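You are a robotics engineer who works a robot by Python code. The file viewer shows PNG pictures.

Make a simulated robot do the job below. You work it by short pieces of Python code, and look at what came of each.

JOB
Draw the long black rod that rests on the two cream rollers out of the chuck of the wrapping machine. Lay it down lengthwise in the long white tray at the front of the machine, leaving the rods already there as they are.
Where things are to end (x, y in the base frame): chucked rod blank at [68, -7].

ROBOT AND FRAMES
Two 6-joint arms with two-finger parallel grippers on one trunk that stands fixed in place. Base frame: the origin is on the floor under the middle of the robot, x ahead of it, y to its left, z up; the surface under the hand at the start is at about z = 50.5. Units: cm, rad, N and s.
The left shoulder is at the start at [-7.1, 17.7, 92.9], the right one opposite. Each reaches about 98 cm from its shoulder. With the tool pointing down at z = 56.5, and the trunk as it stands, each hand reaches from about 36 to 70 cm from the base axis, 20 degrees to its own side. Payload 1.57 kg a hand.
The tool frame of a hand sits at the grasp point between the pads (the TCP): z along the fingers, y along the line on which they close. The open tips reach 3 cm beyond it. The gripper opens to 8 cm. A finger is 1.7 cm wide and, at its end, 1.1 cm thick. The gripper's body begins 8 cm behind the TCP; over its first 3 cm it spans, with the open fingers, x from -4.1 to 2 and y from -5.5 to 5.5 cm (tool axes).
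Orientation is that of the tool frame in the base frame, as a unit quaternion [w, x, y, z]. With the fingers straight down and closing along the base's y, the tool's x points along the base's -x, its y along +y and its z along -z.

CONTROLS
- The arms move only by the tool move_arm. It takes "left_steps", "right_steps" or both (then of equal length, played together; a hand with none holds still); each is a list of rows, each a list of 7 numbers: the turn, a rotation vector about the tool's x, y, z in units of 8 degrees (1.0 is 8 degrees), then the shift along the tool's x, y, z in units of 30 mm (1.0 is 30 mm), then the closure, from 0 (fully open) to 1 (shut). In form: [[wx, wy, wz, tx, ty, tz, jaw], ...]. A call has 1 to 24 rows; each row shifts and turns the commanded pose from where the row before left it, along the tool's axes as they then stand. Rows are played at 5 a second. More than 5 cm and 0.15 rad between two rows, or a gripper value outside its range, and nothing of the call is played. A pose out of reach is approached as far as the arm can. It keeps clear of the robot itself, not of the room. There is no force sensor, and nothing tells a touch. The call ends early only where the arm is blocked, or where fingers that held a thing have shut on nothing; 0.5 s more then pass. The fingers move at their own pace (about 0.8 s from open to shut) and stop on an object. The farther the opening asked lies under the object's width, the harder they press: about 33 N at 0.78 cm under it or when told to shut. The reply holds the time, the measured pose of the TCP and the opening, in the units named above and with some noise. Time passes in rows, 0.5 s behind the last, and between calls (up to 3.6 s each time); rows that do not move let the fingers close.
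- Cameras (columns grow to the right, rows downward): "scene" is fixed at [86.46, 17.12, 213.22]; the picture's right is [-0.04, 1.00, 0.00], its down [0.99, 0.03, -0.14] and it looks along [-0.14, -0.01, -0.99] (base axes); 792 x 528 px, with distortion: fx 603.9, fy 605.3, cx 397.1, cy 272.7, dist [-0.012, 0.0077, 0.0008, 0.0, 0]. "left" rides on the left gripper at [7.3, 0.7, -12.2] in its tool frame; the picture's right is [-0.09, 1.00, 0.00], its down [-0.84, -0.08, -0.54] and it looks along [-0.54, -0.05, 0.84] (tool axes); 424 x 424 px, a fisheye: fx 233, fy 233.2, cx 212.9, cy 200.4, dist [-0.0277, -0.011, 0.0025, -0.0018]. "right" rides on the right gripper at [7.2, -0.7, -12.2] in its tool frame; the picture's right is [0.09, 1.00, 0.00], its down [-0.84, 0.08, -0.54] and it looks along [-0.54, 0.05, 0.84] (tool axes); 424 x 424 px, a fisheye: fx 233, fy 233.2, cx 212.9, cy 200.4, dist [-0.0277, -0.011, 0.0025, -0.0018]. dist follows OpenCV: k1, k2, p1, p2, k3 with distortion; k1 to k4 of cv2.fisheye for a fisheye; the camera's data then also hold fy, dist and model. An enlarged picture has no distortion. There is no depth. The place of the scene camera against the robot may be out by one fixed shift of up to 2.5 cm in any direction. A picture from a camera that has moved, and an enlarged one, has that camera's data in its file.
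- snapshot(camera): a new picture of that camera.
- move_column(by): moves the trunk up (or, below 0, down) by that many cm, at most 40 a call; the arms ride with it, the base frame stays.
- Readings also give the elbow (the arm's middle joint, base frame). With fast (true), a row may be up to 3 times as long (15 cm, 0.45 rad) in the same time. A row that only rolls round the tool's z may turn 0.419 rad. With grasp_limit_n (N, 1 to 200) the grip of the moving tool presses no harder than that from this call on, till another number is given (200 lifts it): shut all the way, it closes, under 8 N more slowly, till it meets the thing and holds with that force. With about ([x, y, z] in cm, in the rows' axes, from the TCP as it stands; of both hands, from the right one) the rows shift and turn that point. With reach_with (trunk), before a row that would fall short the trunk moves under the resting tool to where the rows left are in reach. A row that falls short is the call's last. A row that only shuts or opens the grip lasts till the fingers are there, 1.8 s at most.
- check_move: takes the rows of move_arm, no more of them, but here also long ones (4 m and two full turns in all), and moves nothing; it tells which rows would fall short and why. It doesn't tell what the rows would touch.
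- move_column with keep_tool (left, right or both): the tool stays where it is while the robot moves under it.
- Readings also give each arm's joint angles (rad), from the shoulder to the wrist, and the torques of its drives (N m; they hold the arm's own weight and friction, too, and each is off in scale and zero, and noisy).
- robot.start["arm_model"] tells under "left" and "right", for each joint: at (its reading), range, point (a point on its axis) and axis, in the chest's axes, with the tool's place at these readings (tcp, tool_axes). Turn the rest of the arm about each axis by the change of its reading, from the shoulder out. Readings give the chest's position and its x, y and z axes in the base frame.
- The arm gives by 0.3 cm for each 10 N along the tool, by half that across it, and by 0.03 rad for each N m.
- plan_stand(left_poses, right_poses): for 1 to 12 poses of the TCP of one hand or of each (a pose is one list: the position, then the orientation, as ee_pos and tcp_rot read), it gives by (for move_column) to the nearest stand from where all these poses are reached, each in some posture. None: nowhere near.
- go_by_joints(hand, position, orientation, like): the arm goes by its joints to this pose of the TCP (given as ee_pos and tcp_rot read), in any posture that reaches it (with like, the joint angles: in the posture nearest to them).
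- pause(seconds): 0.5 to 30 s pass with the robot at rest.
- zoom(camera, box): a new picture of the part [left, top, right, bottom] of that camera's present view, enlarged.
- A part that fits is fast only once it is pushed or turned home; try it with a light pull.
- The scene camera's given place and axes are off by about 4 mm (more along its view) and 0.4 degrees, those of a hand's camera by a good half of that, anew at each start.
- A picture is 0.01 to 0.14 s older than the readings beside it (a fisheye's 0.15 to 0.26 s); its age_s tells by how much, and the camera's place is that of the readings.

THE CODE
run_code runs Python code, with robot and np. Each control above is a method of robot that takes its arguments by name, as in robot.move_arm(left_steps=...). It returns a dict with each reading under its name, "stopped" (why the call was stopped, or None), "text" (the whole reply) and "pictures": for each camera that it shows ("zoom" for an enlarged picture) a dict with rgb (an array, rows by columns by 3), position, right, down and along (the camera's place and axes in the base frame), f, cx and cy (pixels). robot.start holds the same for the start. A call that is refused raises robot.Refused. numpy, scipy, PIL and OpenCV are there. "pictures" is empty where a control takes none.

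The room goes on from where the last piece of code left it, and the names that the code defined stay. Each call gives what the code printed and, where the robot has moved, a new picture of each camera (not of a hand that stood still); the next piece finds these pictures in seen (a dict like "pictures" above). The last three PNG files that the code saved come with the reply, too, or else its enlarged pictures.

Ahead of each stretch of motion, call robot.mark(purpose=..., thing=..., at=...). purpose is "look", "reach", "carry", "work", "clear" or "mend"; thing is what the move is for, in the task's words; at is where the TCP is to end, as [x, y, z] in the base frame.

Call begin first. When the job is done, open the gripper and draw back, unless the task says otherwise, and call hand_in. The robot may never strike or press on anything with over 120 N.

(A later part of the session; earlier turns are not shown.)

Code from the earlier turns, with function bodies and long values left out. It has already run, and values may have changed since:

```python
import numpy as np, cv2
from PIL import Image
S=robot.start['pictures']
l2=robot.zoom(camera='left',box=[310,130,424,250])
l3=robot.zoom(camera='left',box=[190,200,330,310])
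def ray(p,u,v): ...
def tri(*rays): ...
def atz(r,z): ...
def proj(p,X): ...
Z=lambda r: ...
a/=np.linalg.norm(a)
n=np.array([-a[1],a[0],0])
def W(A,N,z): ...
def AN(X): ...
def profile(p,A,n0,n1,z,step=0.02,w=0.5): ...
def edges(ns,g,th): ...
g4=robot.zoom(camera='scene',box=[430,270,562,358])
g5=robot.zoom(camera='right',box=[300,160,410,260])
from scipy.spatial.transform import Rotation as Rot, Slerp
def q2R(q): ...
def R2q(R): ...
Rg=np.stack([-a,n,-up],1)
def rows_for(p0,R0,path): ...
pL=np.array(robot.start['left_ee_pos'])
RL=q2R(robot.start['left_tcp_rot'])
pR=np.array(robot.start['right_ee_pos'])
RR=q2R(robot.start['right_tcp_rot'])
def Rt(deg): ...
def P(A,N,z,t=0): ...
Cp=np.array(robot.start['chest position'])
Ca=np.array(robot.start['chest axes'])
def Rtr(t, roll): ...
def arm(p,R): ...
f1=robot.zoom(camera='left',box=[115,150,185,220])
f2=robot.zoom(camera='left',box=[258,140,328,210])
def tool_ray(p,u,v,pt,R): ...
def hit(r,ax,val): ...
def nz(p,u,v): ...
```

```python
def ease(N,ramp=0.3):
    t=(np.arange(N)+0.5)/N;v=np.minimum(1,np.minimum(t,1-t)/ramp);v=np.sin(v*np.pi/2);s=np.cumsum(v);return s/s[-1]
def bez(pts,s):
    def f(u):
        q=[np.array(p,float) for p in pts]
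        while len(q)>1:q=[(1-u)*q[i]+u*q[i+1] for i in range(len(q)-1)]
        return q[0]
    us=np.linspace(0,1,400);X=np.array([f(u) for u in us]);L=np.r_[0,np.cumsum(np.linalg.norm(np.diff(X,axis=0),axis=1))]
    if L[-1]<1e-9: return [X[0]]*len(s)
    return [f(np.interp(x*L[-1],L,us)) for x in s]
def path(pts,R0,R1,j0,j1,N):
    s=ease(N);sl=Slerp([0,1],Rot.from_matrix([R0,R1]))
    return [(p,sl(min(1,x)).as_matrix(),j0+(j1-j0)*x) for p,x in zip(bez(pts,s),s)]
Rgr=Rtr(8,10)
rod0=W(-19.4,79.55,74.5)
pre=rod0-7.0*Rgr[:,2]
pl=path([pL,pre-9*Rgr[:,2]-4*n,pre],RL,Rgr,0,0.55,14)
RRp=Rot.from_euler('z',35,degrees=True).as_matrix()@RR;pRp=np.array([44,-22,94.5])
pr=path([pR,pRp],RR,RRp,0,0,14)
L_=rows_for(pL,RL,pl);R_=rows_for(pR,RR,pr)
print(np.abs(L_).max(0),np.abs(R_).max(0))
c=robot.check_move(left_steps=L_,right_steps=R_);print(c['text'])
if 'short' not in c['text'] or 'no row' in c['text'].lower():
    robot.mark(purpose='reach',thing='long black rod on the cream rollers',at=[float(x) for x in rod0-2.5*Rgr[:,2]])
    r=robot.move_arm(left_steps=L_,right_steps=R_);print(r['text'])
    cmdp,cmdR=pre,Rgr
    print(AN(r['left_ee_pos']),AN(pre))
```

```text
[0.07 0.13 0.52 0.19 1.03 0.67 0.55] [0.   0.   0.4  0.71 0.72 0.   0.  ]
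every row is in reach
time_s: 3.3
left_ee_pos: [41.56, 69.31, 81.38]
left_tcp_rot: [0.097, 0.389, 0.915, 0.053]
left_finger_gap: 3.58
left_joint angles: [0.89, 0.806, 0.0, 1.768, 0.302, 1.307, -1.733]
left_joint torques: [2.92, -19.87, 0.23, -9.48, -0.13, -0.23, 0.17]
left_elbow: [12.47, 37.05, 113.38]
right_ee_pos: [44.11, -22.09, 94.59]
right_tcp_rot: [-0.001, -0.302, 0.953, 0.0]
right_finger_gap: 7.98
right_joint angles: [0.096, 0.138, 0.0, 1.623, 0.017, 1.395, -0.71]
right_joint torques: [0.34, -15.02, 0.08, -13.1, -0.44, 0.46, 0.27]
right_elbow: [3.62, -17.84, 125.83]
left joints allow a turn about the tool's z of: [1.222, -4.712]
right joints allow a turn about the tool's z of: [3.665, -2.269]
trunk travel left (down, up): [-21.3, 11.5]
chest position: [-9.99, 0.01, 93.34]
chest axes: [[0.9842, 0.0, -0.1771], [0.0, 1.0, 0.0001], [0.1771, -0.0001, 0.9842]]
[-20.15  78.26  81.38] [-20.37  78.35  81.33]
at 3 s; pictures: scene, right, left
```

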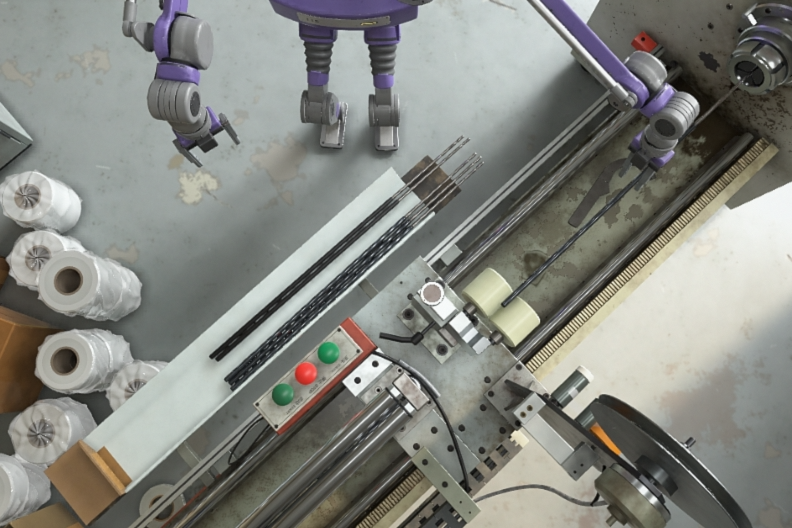

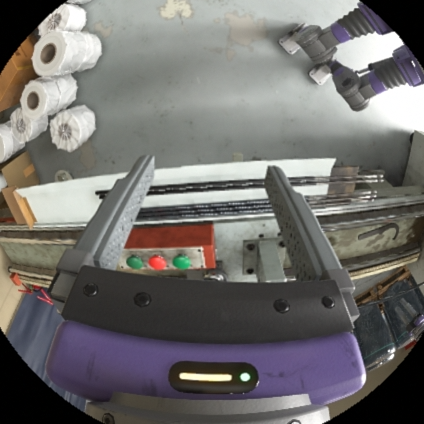

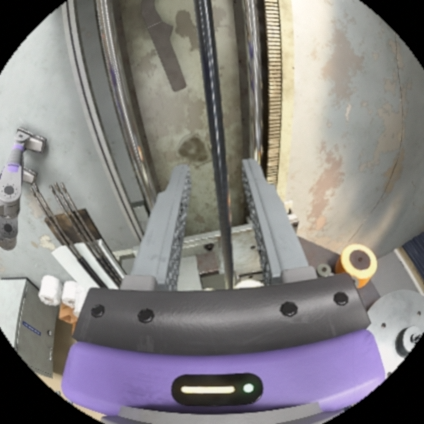

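```python
S1=seen;st1=r
print(proj(seen['right'],[rod0,pre]))
k1=robot.zoom(camera='right',box=[360,270,420,330])
k2=robot.zoom(camera='left',box=[165,120,275,230])
k3=robot.zoom(camera='left',box=[70,0,370,300])
for k in (k1,k2,k3): print({a_:(b if a_!='rgb' else b.shape) for a_,b in Z(k).items()})
```

```text
[[392.99 297.54]
 [402.14 308.11]]
{'position': array([ 38.46, -26.8 , 106.79]), 'right': array([-0.65,  0.76,  0.  ]), 'down': array([0.64, 0.54, 0.54]), 'along': array([ 0.41,  0.35, -0.84]), 'f': 470.8, 'cx': -366.1, 'cy': -121.7, 'age_s': 0.228, 'rgb': (424, 424, 3)}
{'position': array([34.4 , 74.71, 92.38]), 'right': array([0.76, 0.62, 0.18]), 'down': array([ 0.4 , -0.67,  0.63]), 'along': array([ 0.52, -0.41, -0.76]), 'f': 839.6, 'cx': 183.2, 'cy': 312.5, 'age_s': 0.216, 'rgb': (424, 424, 3)}
{'position': array([34.4 , 74.71, 92.38]), 'right': array([0.76, 0.62, 0.18]), 'down': array([ 0.4 , -0.67,  0.63]), 'along': array([ 0.52, -0.41, -0.76]), 'f': 127.7, 'cx': 150.0, 'cy': 273.6, 'age_s': 0.216, 'rgb': (424, 424, 3)}
at 3 s; pictures: 077_zoom.png, 078_zoom.png, 079_zoom.png
```

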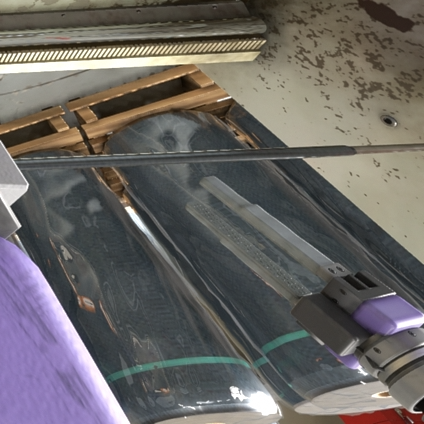

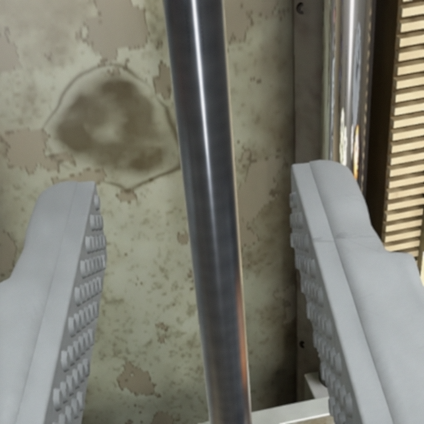

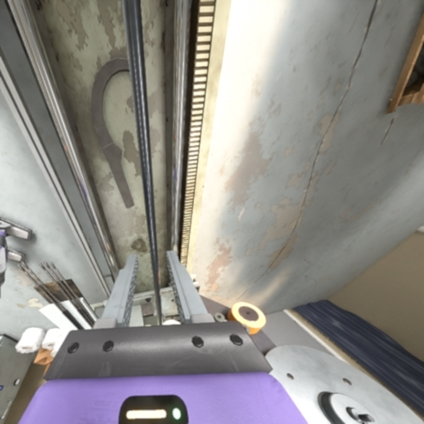

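```python
k4=robot.zoom(camera='right',box=[385,290,405,310]);print(k4['text'],{a_:(b if a_!='rgb' else b.shape) for a_,b in Z(k4).items()})
def rectify(p,center,ex,ey,w,h,sc):
    us=(np.arange(int(w*sc))-w*sc/2)/sc;vs=(np.arange(int(h*sc))-h*sc/2)/sc
    U,V=np.meshgrid(us,vs);X=center+U.reshape(-1,1)*ex+V.reshape(-1,1)*ey
    uv=proj(p,X).astype(np.float32).reshape(*U.shape,2)
    return cv2.remap(p['rgb'],uv[...,0],uv[...,1],cv2.INTER_CUBIC)
im=rectify(Z(k4),rod0,-a,-Rtr(0,10)[:,2]*-1,16,16,50)
im=np.clip(im.astype(float)*1.7,0,255).astype(np.uint8)
for i in range(0,800,50): im[i,:12]=255;im[:12,i]=255
Image.fromarray(im).save('side.png')
p1=np.array(st1['left_ee_pos']);R1=q2R(st1['left_tcp_rot'])
print('cam in tool',R1.T@(Z(k2)['position']-p1), 'rot err',np.degrees(Rot.from_matrix(cmdR.T@R1).as_rotvec()))
for u,v in ((96,182),(292,165)): print('tip',hit(tool_ray(Z(k2),u,v,p1,R1),2,3.0))
for (u0,u1,v) in ((164,224,0),(181,234,170),(209,251,424)):
    e=[AN(atz(ray(Z(k2),u,v),74.5)) for u in (u0,u1)];print((e[0]+e[1])/2,e[1][1]-e[0][1])
for (u0,u1,v) in ((122,141,0),):
    e=[AN(atz(ray(Z(k3),u,v),74.5)) for u in (u0,u1)];print((e[0]+e[1])/2,e[1][1]-e[0][1])
# predicted tip corners in the rectified side view
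o=Z(k4)['position'];ey=Rtr(0,10)[:,2];nn=np.cross(-a,ey)
for y in (-2.85,-1.8,1.8):
    for x in (-0.85,0.85):
        X=p1+R1@np.array([x,y,3]);d=X-o;Q=o+d*((rod0-o)@nn)/(d@nn);print(y,x,400+50*((Q-rod0)@-a),400+50*((Q-rod0)@ey))
```

```text
6.26 times; it has an f, cx and cy of its own {'position': array([ 38.46, -26.8 , 106.79]), 'right': array([-0.65,  0.76,  0.  ]), 'down': array([0.64, 0.54, 0.54]), 'along': array([ 0.41,  0.35, -0.84]), 'f': 1459.3, 'cx': -1487.6, 'cy': -719.9, 'age_s': 0.228, 'rgb': (424, 424, 3)}
cam in tool [  7.26   0.61 -12.18] rot err [ 0.07  0.06 -0.02]
tip [ 0.7  -1.69  3.  ]
tip [0.7  2.13 3.  ]
[-22.31  79.95  74.5 ] 1.307120482903045
[-18.07  79.94  74.5 ] 1.3300833580114926
[-8.6  79.99 74.5 ] 1.3657575171907297
[-37.24  79.86  74.5 ] 1.2600425588730388
-2.85 -0.85 529.7015030624733 287.8598297871156
-2.85 0.85 617.9420537282156 300.1918823197711
-1.8 -0.85 472.461574249204 252.71039825564742
-1.8 0.85 559.2173415313177 264.83462551304297
1.8 -0.85 290.03079832220646 140.68478605411235
1.8 0.85 372.054533942403 152.14674327359253
at 3 s; pictures: side.png
```

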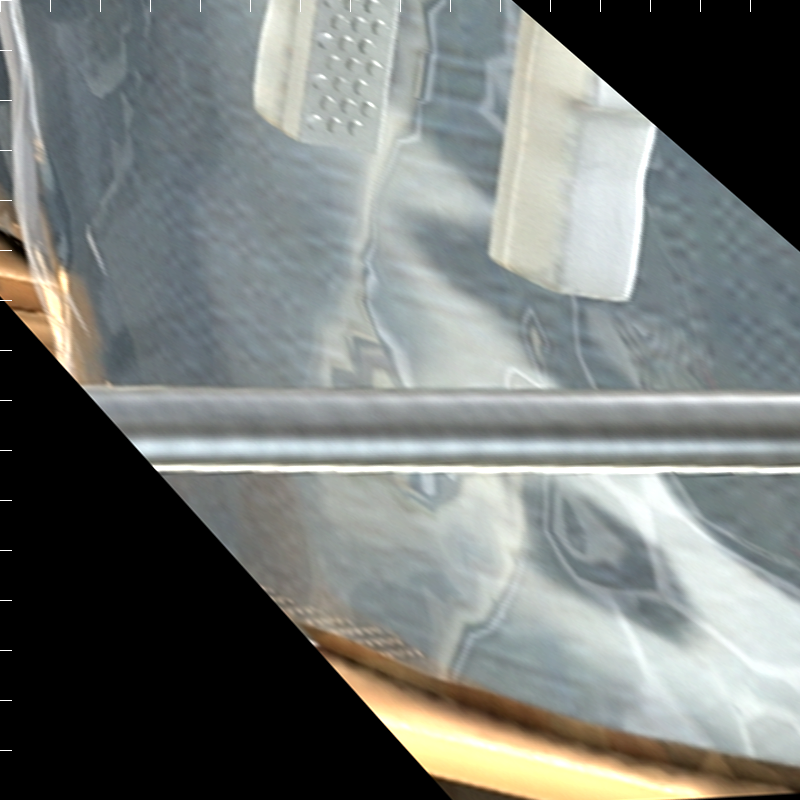

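```python
rod1=W(-19.4,79.9,73.82)
gp=rod1-2.5*Rgr[:,2]
robot.mark(purpose='reach',thing='long black rod on the cream rollers',at=[float(x) for x in gp])
pl=path([cmdp,gp],cmdR,Rgr,0.55,0.68,5)
r=robot.move_arm(left_steps=rows_for(cmdp,cmdR,pl));print(r['text']);cmdp,cmdR=gp,Rgr
print(AN(r['left_ee_pos']),AN(gp));st2=r
def side(center,ey,name='side.png',w=16,h=12,sc=50,half=10,gain=1.7):
    cam=robot.snapshot(camera='right')['pictures']['right']
    c=proj(cam,center)[0]
    k=robot.zoom(camera='right',box=[int(c[0]-half),int(c[1]-half),int(c[0]+half),int(c[1]+half)])
    im=rectify(Z(k),center,-a,ey,w,h,sc);im=np.clip(im.astype(float)*gain,0,255).astype(np.uint8)
    Image.fromarray(im).save(name);return k
k5=side(rod1,Rtr(0,10)[:,2])
k6=robot.zoom(camera='left',box=[180,135,255,210]);Image.fromarray(Z(k6)['rgb']).resize((848,848),Image.LANCZOS).save('lz.png')
```

```text
time_s: 4.6
left_ee_pos: [42.97, 69.87, 76.45]
left_tcp_rot: [0.097, 0.389, 0.915, 0.053]
left_finger_gap: 2.67
left_joint angles: [0.871, 0.906, 0.0, 1.838, 0.297, 1.3, -1.712]
left_joint torques: [3.84, -21.02, 0.09, -9.41, -0.06, -0.17, 0.16]
left_elbow: [13.76, 38.22, 110.77]
right_ee_pos: [44.13, -22.04, 94.59]
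right_tcp_rot: [-0.001, -0.302, 0.953, 0.0]
right_finger_gap: 7.98
right_joint angles: [0.094, 0.138, 0.0, 1.623, 0.016, 1.395, -0.709]
right_joint torques: [0.49, -15.39, 0.36, -12.93, -0.36, 0.44, 0.25]
right_elbow: [3.62, -17.84, 125.83]
left joints allow a turn about the tool's z of: [1.222, -4.712]
trunk travel left (down, up): [-21.3, 11.5]
chest position: [-9.98, 0.03, 93.33]
chest axes: [[0.9842, 0.0, -0.1772], [0.0, 1.0, -0.0001], [0.1772, 0.0001, 0.9842]]
[-19.56  79.66  76.45] [-19.75  79.47  76.26]
at 5 s; pictures: scene, left, side.png, lz.png
```

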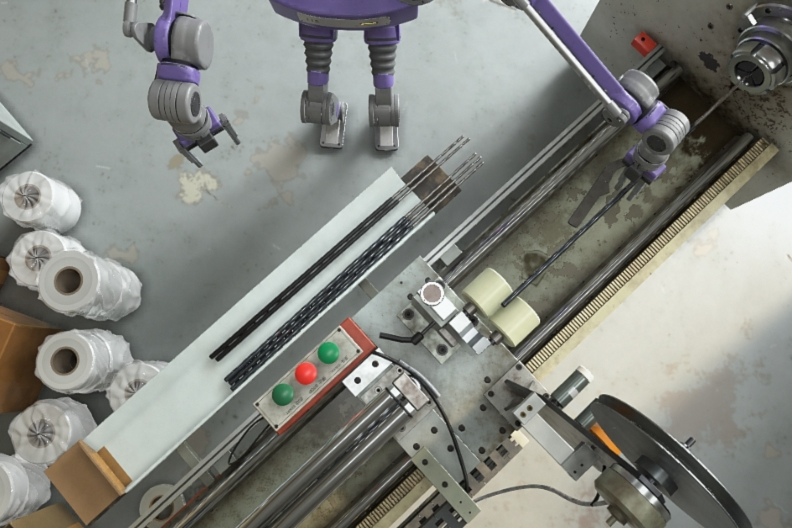

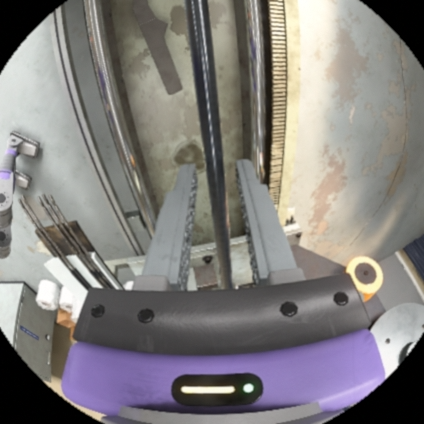

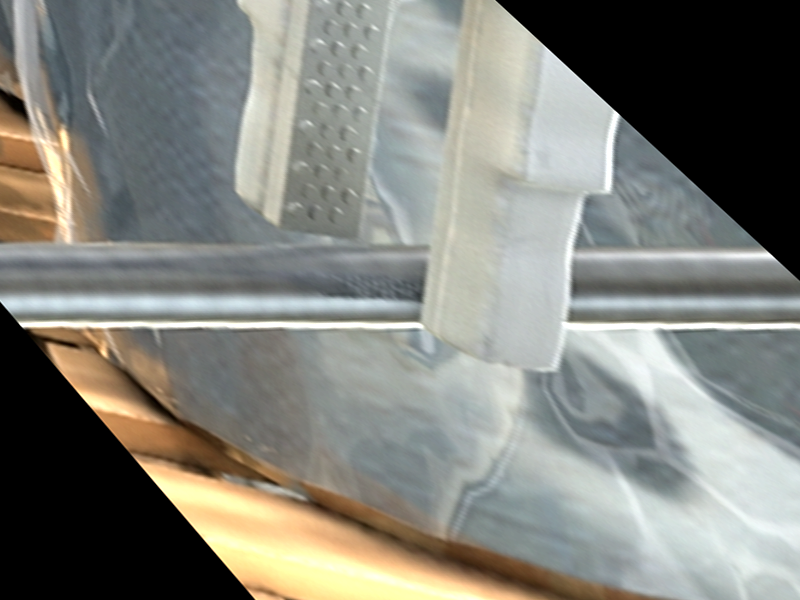

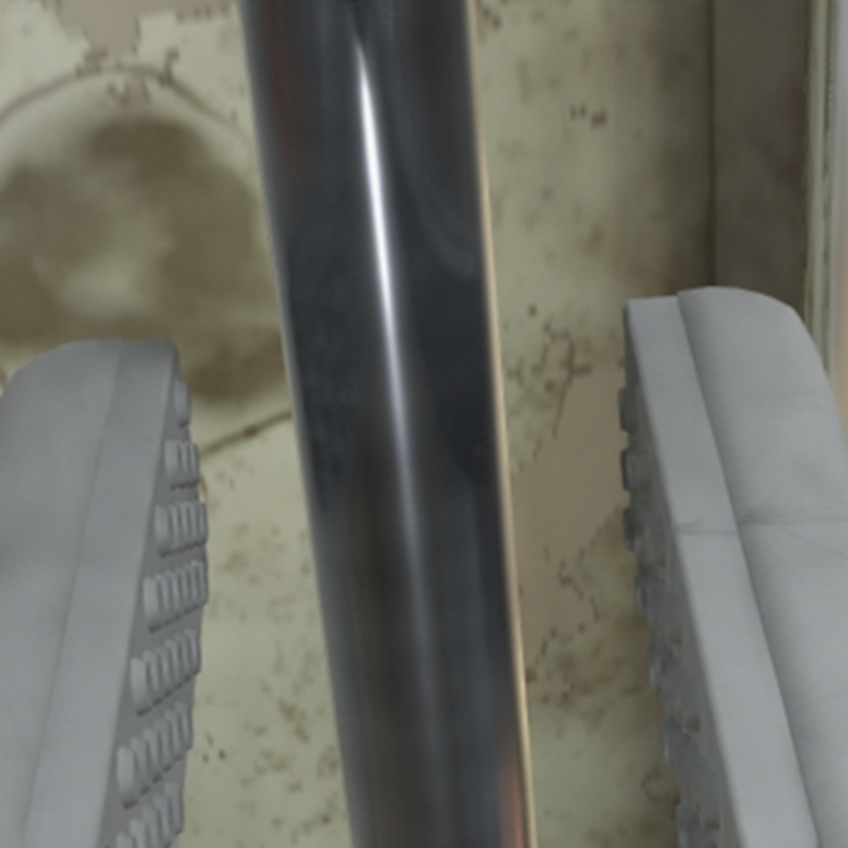

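```python
k5=side(rod1,Rtr(0,10)[:,2]);print(k5['text'],Z(k5)['age_s'])
s=robot.snapshot(camera='left');print(s['text'],s.keys(),s['pictures']['left']['position'])
k6=robot.zoom(camera='left',box=[180,135,255,210]);Image.fromarray(Z(k6)['rgb']).resize((848,848),Image.LANCZOS).save('lz.png')
```

```text
6.79 times; it has an f, cx and cy of its own 0.236
taken dict_keys(['stopped', 'text', 'taken', 'pictures']) [35.75 75.18 87.16]
at 5 s; pictures: side.png, lz.png
```

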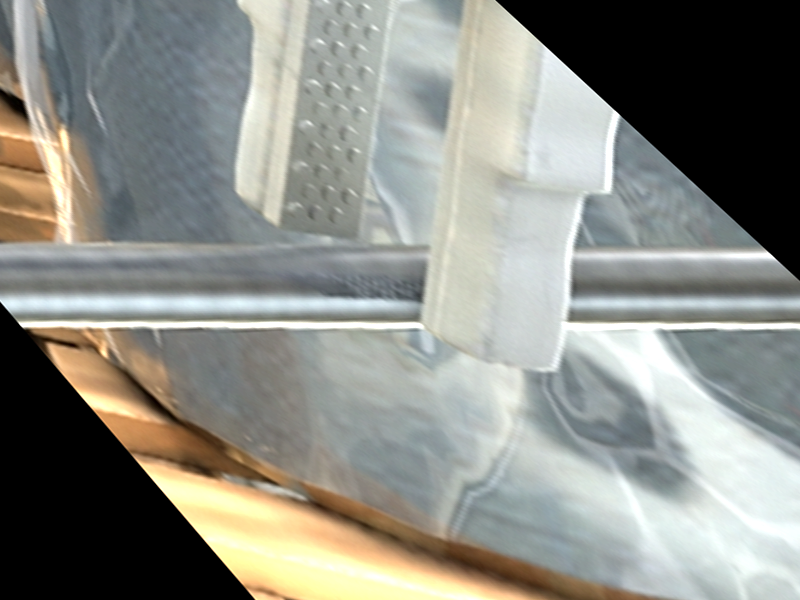

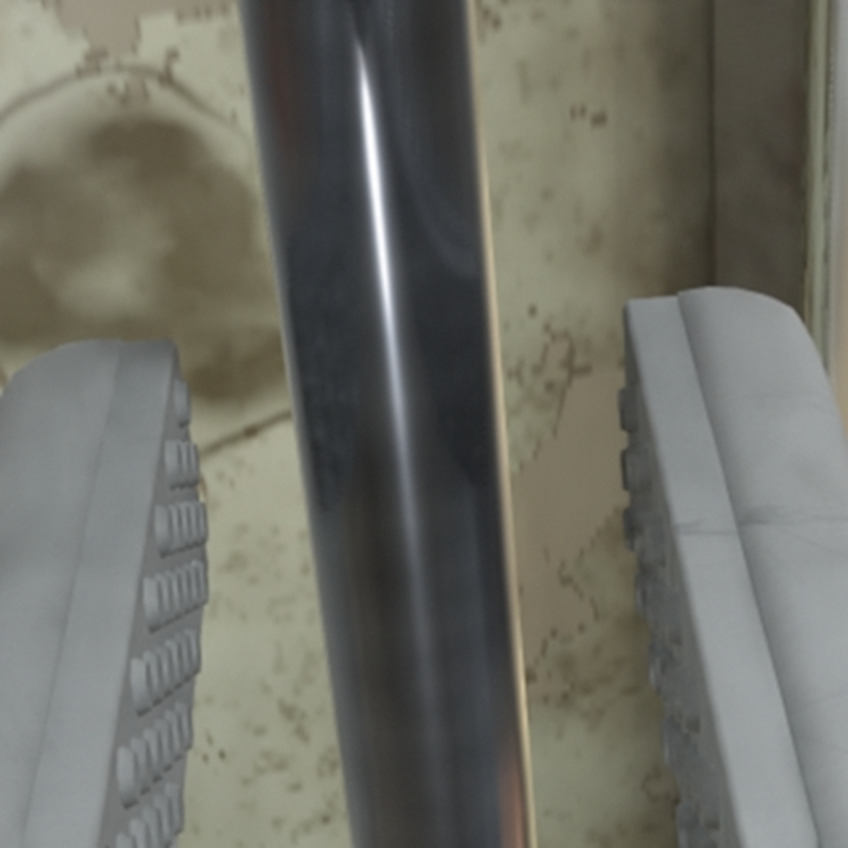

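```python
r=robot.pause(seconds=0.5);print(r['time_s'],AN(r['left_ee_pos']),r['left_finger_gap'],r['left_joint angles'])
k5=side(rod1,Rtr(0,10)[:,2]);print(k5['text'],Z(k5)['age_s'],Z(k5)['position'],Z(k4)['position'],Z(k5)['f'],Z(k5)['cx'],Z(k5)['cy'])
k6=robot.zoom(camera='left',box=[180,135,255,210]);Image.fromarray(Z(k6)['rgb']).resize((848,848),Image.LANCZOS).save('lz.png')
Image.fromarray(np.hstack([Z(k4)['rgb'],Z(k5)['rgb']])).resize((1696,848),Image.LANCZOS).save('raw.png')
```

```text
5.1 [-19.57  79.65  76.49] 2.67 [0.871, 0.906, 0.0, 1.836, 0.297, 1.3, -1.712]
6.79 times; it has an f, cx and cy of its own 0.212 [ 38.34 -26.69 106.96] [ 38.46 -26.8  106.79] 1581.7 -1539.4 -730.6
at 5 s; pictures: scene, side.png, lz.png, raw.png
```

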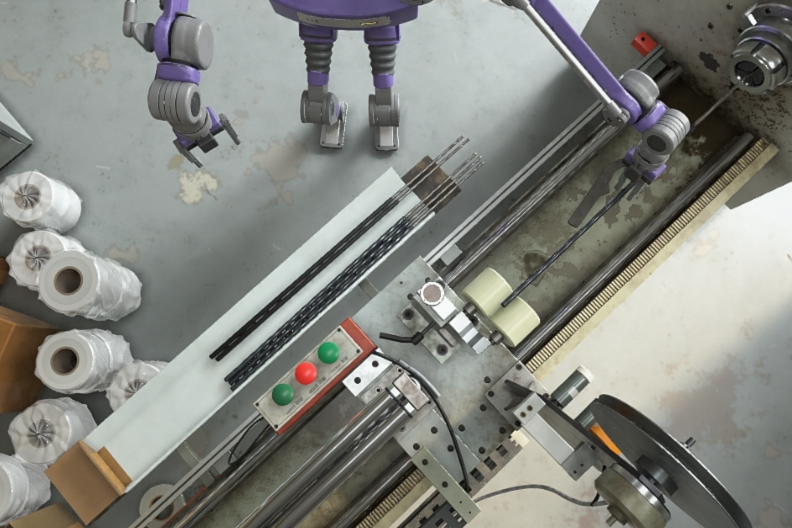

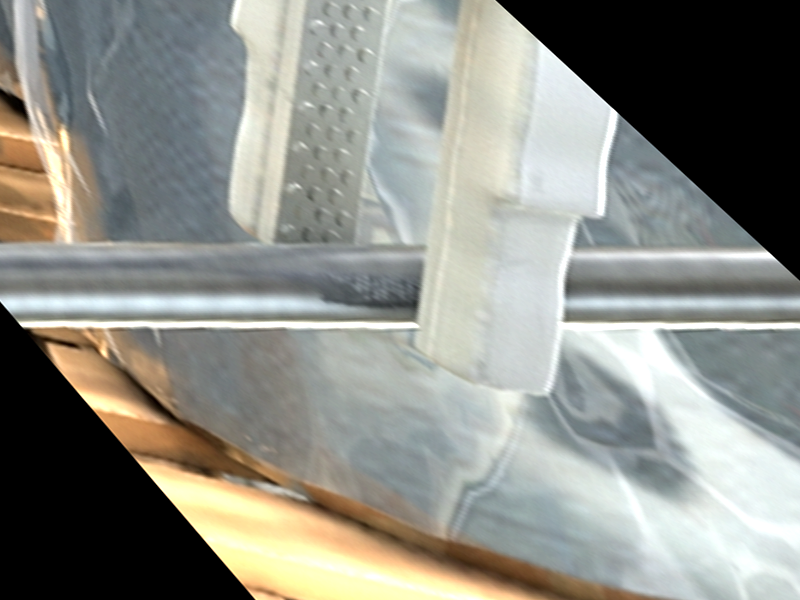

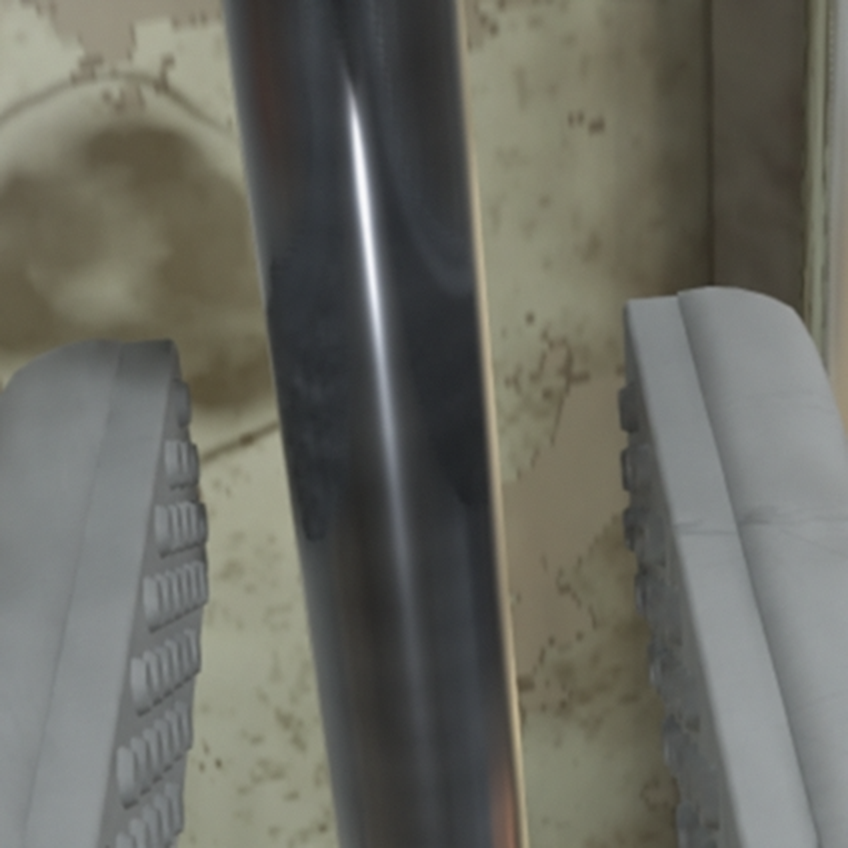

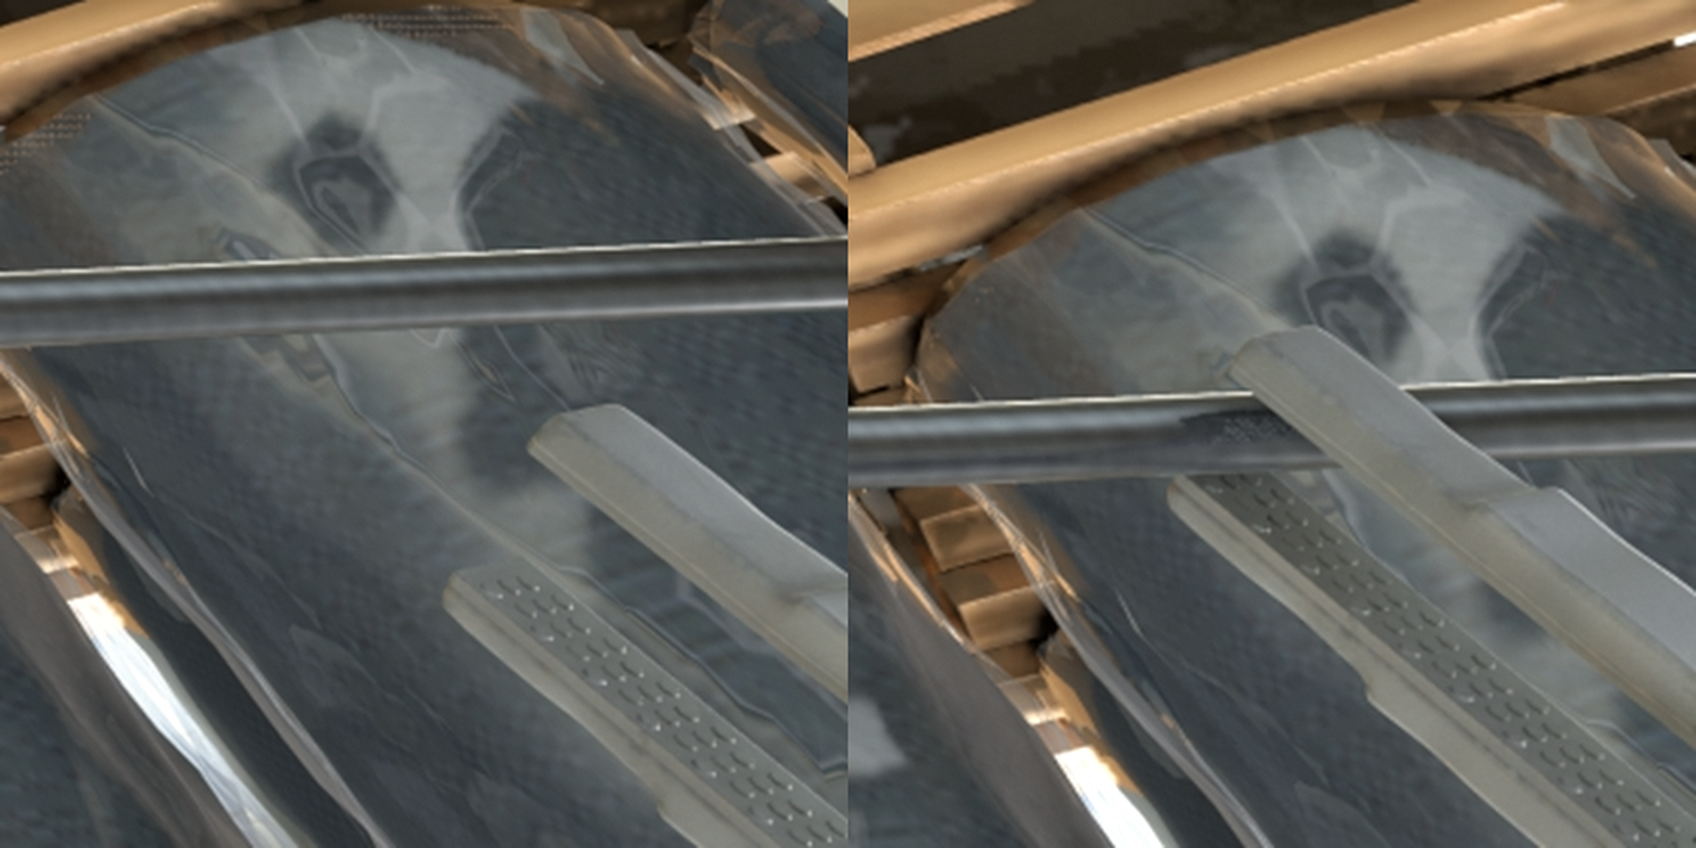

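```python
ar=Rot.from_euler('z',0.28,degrees=True).as_matrix()@a
gp2=gp+Rgr@np.array([0,-0.14,0.08])
r=robot.move_arm(left_steps=rows_for(cmdp,cmdR,[(gp2,Rgr,0.75),(gp2,Rgr,1.0)]),grasp_limit_n=14);cmdp=gp2
print(r['time_s'],r['stopped'],AN(r['left_ee_pos']),AN(cmdp),r['left_finger_gap'],r['left_joint torques'])
if r['left_finger_gap']>0.9:
    robot.mark(purpose='work',thing='long black rod, drawn out of the chuck',at=[float(x) for x in gp2+10.5*ar])
    pl=path([cmdp,cmdp+1.5*ar],Rgr,Rgr,1,1,4);pl.append(pl[-1])
    r=robot.move_arm(left_steps=rows_for(cmdp,cmdR,pl));cmdp=pl[-1][0]
    print(r['time_s'],r['stopped'],AN(r['left_ee_pos']),AN(cmdp),r['left_finger_gap'],r['left_joint torques'])
c1=robot.zoom(camera='scene',box=[660,0,792,132])
c2=robot.zoom(camera='scene',box=[430,270,562,358])
c3=robot.zoom(camera='left',box=[180,135,255,210])
```

```text
6.8 None [-19.45  79.29  76.12] [-19.74  79.35  76.16] 1.31 [3.12, -20.24, 0.08, -9.1, -0.01, -0.13, -0.19]
8.0 None [-18.31  79.38  76.2 ] [-18.24  79.35  76.16] 1.31 [0.13, -19.88, -0.13, -8.11, 0.96, 0.37, 0.02]
at 8 s; pictures: scene, left, 097_zoom.png, 098_zoom.png, 099_zoom.png
```

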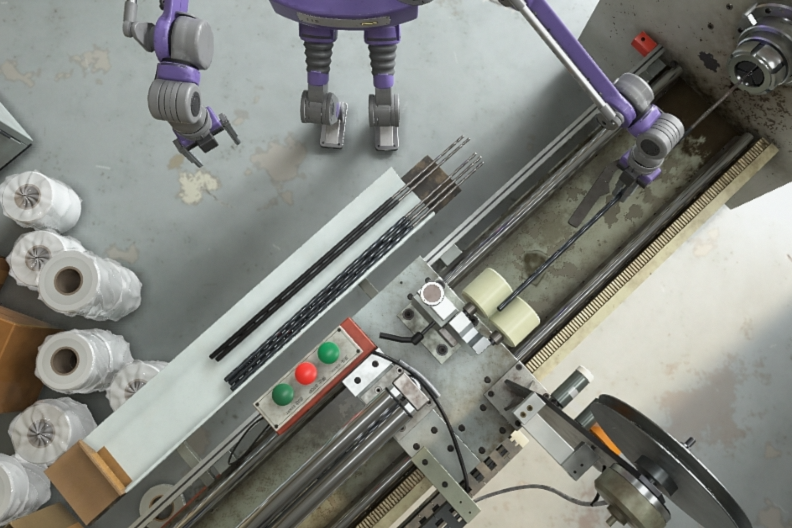

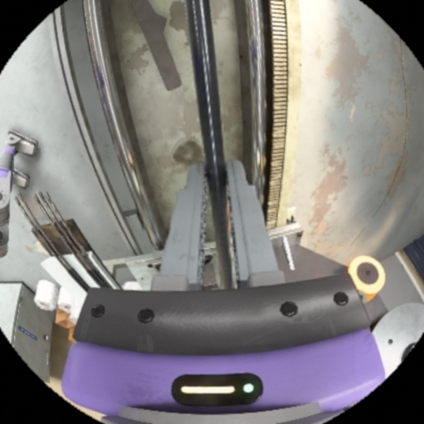

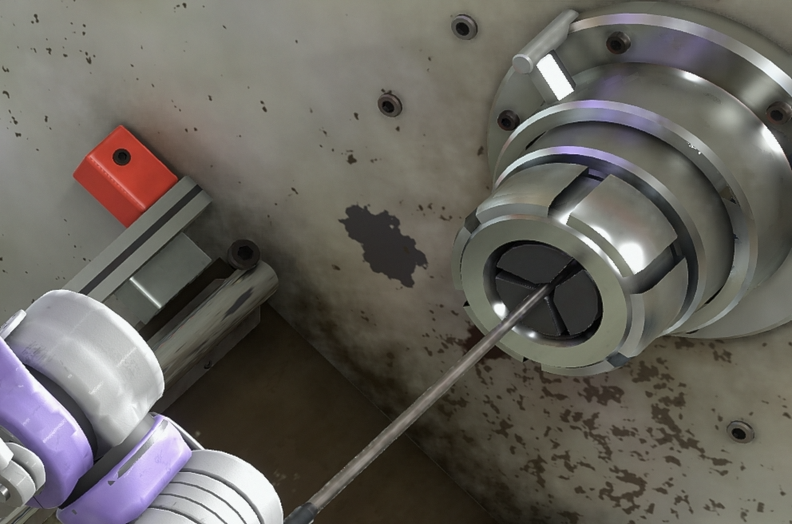

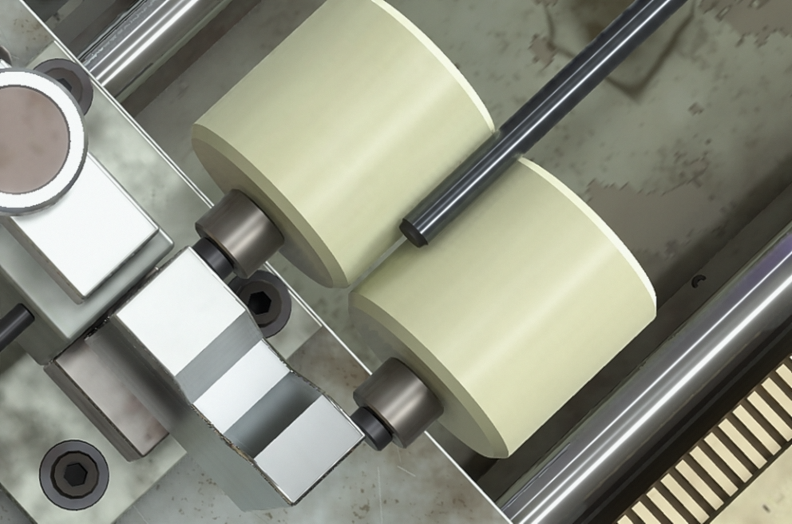

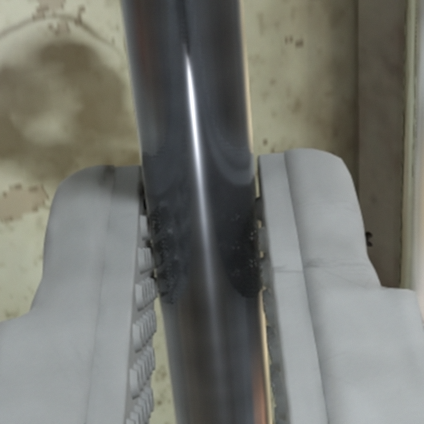

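```python
pl=path([cmdp,cmdp+9.0*ar],Rgr,Rgr,1,1,10);pl.append(pl[-1])
r=robot.move_arm(left_steps=rows_for(cmdp,cmdR,pl),grasp_limit_n=200);cmdp=pl[-1][0]
print(r['time_s'],r['stopped'],AN(r['left_ee_pos']),AN(cmdp),r['left_finger_gap'],r['left_joint torques'])
c1=robot.zoom(camera='scene',box=[660,0,792,132]);Image.fromarray(Z(c1)['rgb']).save('c1.png')
c2=robot.zoom(camera='scene',box=[430,270,562,358]);Image.fromarray(Z(c2)['rgb']).save('c2.png')
k7=side(rod1+10.5*ar,Rtr(0,10)[:,2])
```

```text
11.2 None [-9.19 79.33 76.17] [-9.24 79.4  76.16] 1.29 [2.8, -22.47, -0.18, -10.78, 0.3, -0.33, -0.06]
at 11 s; pictures: scene, left, c1.png, c2.png, side.png
```

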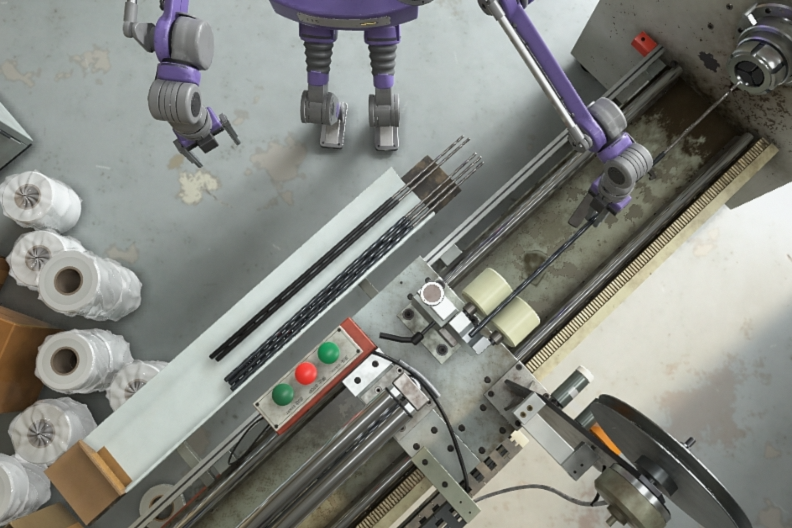

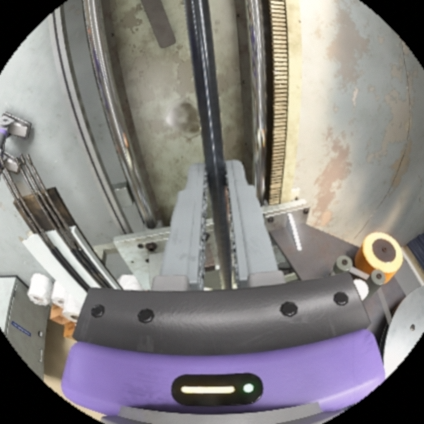

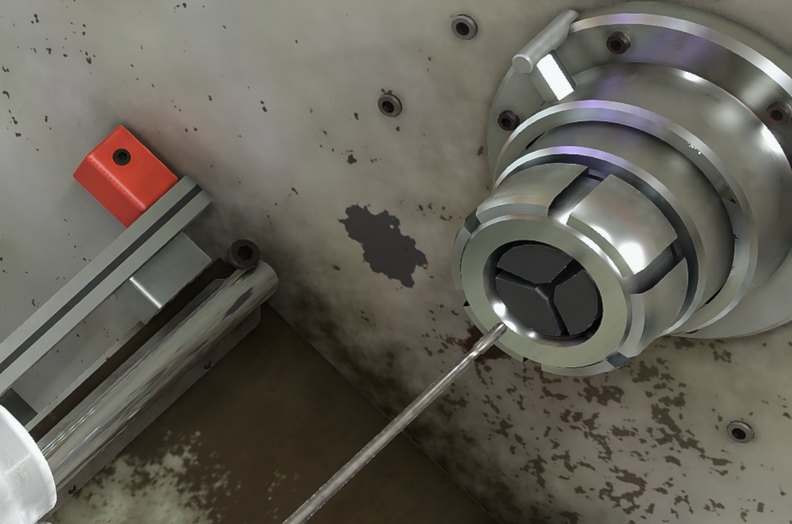

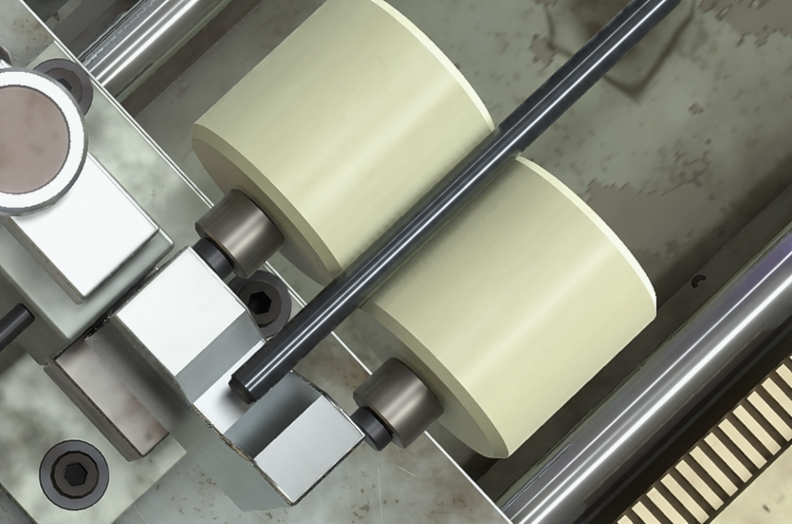

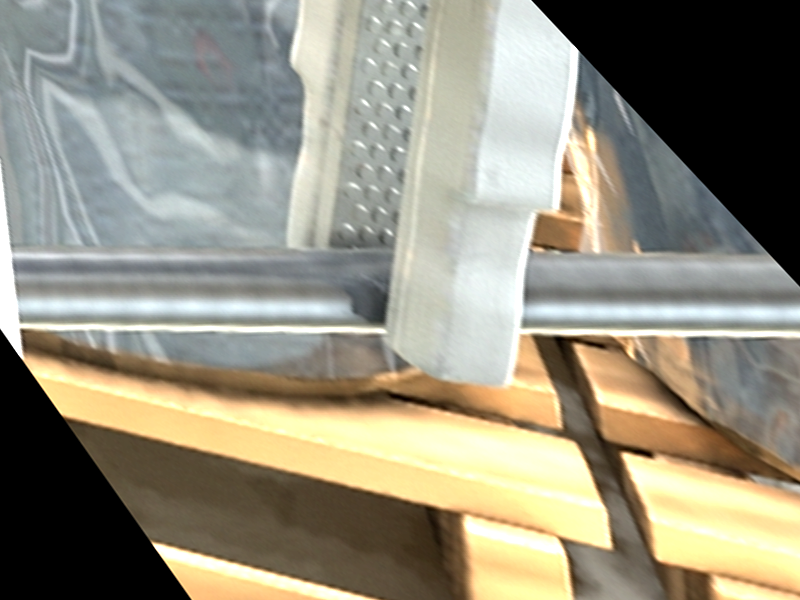

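```python
Rpl=Rot.from_euler('z',-0.24,degrees=True).as_matrix()@Rtr(8,0)
rodnow=cmdp+2.5*Rgr[:,2];print(AN(rodnow))
hov=W(46.4,42.95,55.5)
pts=[rodnow,rodnow+W(1,0,17),W(8,46,82),W(46.4,42.95,76),hov]
pth=path(pts,Rgr,Rpl,1,1,24)
# longer, gentler timing than one call allows is not needed: check the steps
pl=[(p-2.5*R[:,2],R,j) for p,R,j in pth]
for (p,R,j),(q,_,_) in zip(pth,pl): print(AN(p),arm(q,R)[0])
L_=rows_for(cmdp,cmdR,pl);print(np.linalg.norm(np.array(L_)[:,3:6],axis=1)*3)
print(robot.check_move(left_steps=L_)['text'])
print('tube',AN(atz(ray(S['scene'],405,380),76)),'cable',AN(atz(ray(S['scene'],385,355),65)),'lever',AN(atz(ray(S['scene'],380,335),68)))
```

```text
[-8.89 79.83 73.72]
[-8.86 79.82 74.2 ] 58.9
[-8.69 79.65 75.62] 59.0
[-8.16 78.92 77.76] 58.8
[-6.97 77.17 79.99] 57.8
[-5.03 74.47 81.66] 56.0
[-2.5  71.29 82.59] 53.9
[ 0.43 67.99 82.93] 51.7
[ 3.58 64.8  82.82] 49.8
[ 6.89 61.8  82.39] 48.3
[10.31 58.99 81.71] 47.3
[13.85 56.39 80.82] 46.6
[17.48 53.99 79.74] 46.5
[21.18 51.8  78.46] 46.9
[24.92 49.83 76.99] 47.7
[28.69 48.08 75.29] 49.0
[32.43 46.56 73.35] 50.6
[36.09 45.29 71.09] 52.6
[39.52 44.29 68.48] 54.8
[42.43 43.6  65.56] 57.0
[44.54 43.2  62.53] 58.8
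[45.76 43.02 59.69] 60.1
[46.27 42.96 57.42] 60.9
[46.39 42.95 55.99] 61.3
[46.4  42.95 55.5 ] 61.4
[0.49 1.44 2.31 3.07 3.7  4.16 4.41 4.47 4.47 4.47 4.47 4.47 4.47 4.47
 4.47 4.47 4.47 4.42 4.17 3.72 3.09 2.32 1.44 0.49]
every row is in reach
tube [50.13 77.91 76.  ] cable [49.79 70.58 65.  ] lever [47.45 66.33 68.  ]
at 11 s; pictures: scene
```

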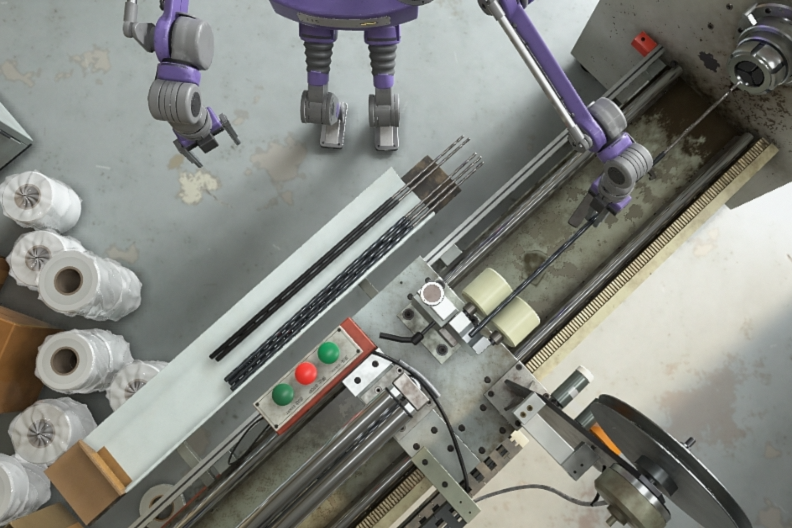

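```python
hov=W(46.4,42.95,56.5);pts[-1]=hov
pth=path(pts,Rgr,Rpl,1,1,24);pl=[(p-2.5*R[:,2],R,j) for p,R,j in pth]
robot.mark(purpose='carry',thing='long black rod, into the long white tray',at=[float(x) for x in W(46.4,42.95,50.7)-2.5*Rpl[:,2]])
r=robot.move_arm(left_steps=rows_for(cmdp,cmdR,pl));cmdp,cmdR=pl[-1][0],Rpl
print(r['stopped'])
r=robot.pause(seconds=0.5);st3=r
print(r['time_s'],r['stopped'],AN(r['left_ee_pos']),AN(cmdp),r['left_finger_gap'],r['left_joint torques'],r['chest position'])
h1=robot.zoom(camera='left',box=[160,110,270,220])
h2=robot.zoom(camera='scene',box=[360,110,500,250])
h3=robot.zoom(camera='scene',box=[170,300,310,420])
```

```text
None
17.6 None [46.22 42.8  59.01] [46.05 42.95 58.98] 1.29 [-1.21, -23.35, -0.18, -10.15, 0.09, -0.37, 0.07] [-9.94, 0.02, 93.34]
at 18 s; pictures: scene, left, 111_zoom.png, 112_zoom.png, 113_zoom.png
```

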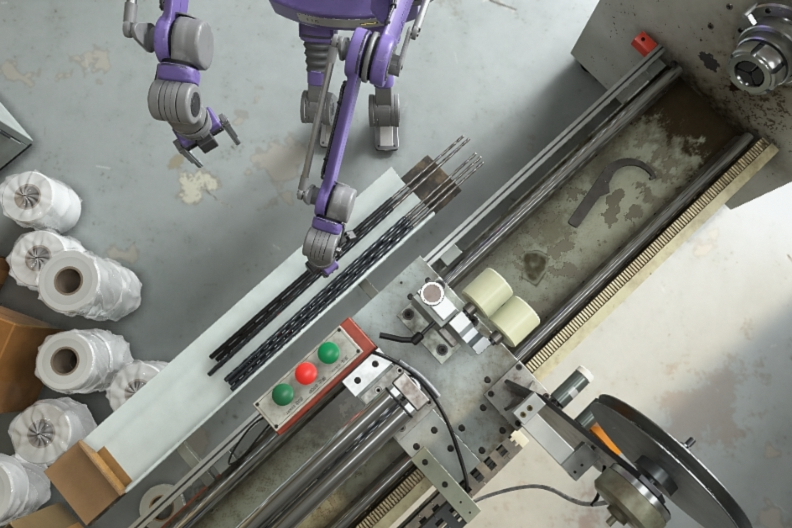

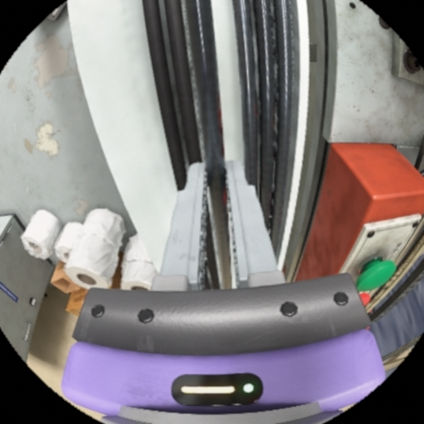

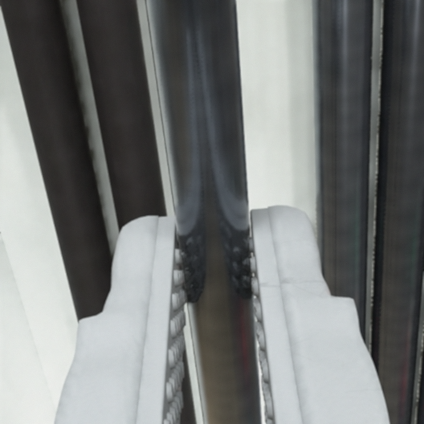

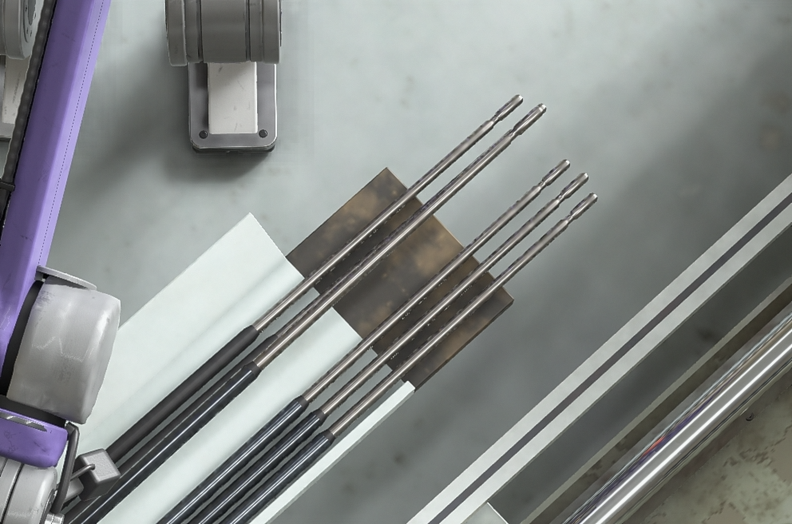

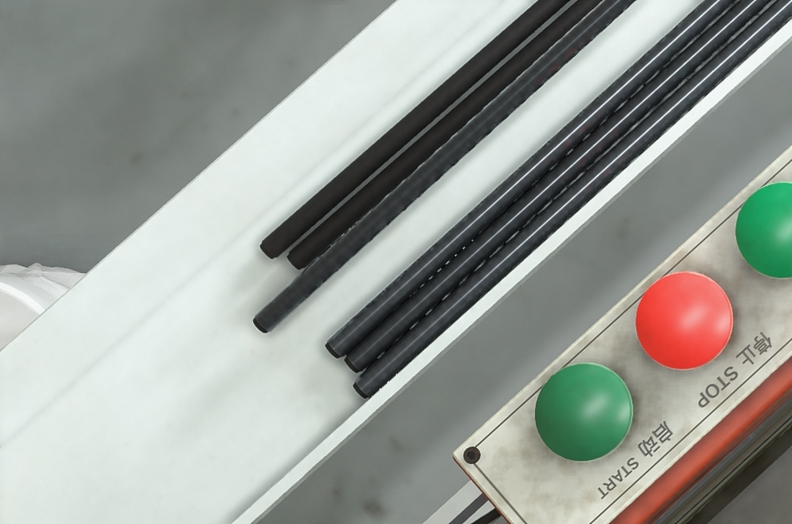

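```python
p3=np.array(st3['left_ee_pos']);R3=q2R(st3['left_tcp_rot'])
print('cam in tool',R3.T@(Z(h1)['position']-p3),'rot err',np.degrees(Rot.from_matrix(cmdR.T@R3).as_rotvec()), AN(Z(h1)['position']))
camR=robot.snapshot(camera='right')['pictures']['right']
print(AN(camR['position']))
ims=[];KR={}
for A in (-2,20,46,82):
    c=proj(camR,W(A,43,53))[0];half=24
    k=robot.zoom(camera='right',box=[int(c[0]-half),int(c[1]-half),int(c[0]+half),int(c[1]+half)]);KR[A]=Z(k)
    ims.append(Z(k)['rgb']);print(A,c,Z(k)['rgb'].shape)
Image.fromarray(np.vstack([np.hstack(ims[:2]),np.hstack(ims[2:])])).resize((1696,1696),Image.LANCZOS).save('rr.png')
for A in (43,45,47):
    ns,g=profile(Z(h1),A,36,52,50.6,w=0.2);print(A,edges(ns,g,120))
for A in (42,44,45.5):
    ns,g=profile(Z(h1),A,41,45,56.5,w=0.2);print('held',A,edges(ns,g,130),edges(ns,g,190))
```

```text
cam in tool [  7.39   0.55 -12.11] rot err [-0.04  0.18  0.15] [37.26 43.39 70.  ]
[ 45.97   8.58 106.94]
-2 [369.   190.28] (424, 424, 3)
20 [310.93 193.95] (424, 424, 3)
46 [221.69 199.63] (424, 424, 3)
82 [103.3  207.19] (424, 424, 3)
43 []
45 [37.98, 38.42, 41.5, 41.7, 41.72, 41.82, 43.72, 45.52]
47 [37.46, 38.42, 40.02, 40.1, 41.5, 41.82, 43.7, 45.56]
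held 42 [42.08, 42.2, 42.24, 42.28, 43.64, 44.84] [43.64, 44.46]
held 44 [42.08, 42.28, 43.62, 44.88] [43.62, 44.52]
held 45.5 [41.0, 41.1, 41.28, 42.24, 43.58, 44.86] [44.24, 44.5, 44.52, 44.72]
at 18 s; pictures: rr.png
```

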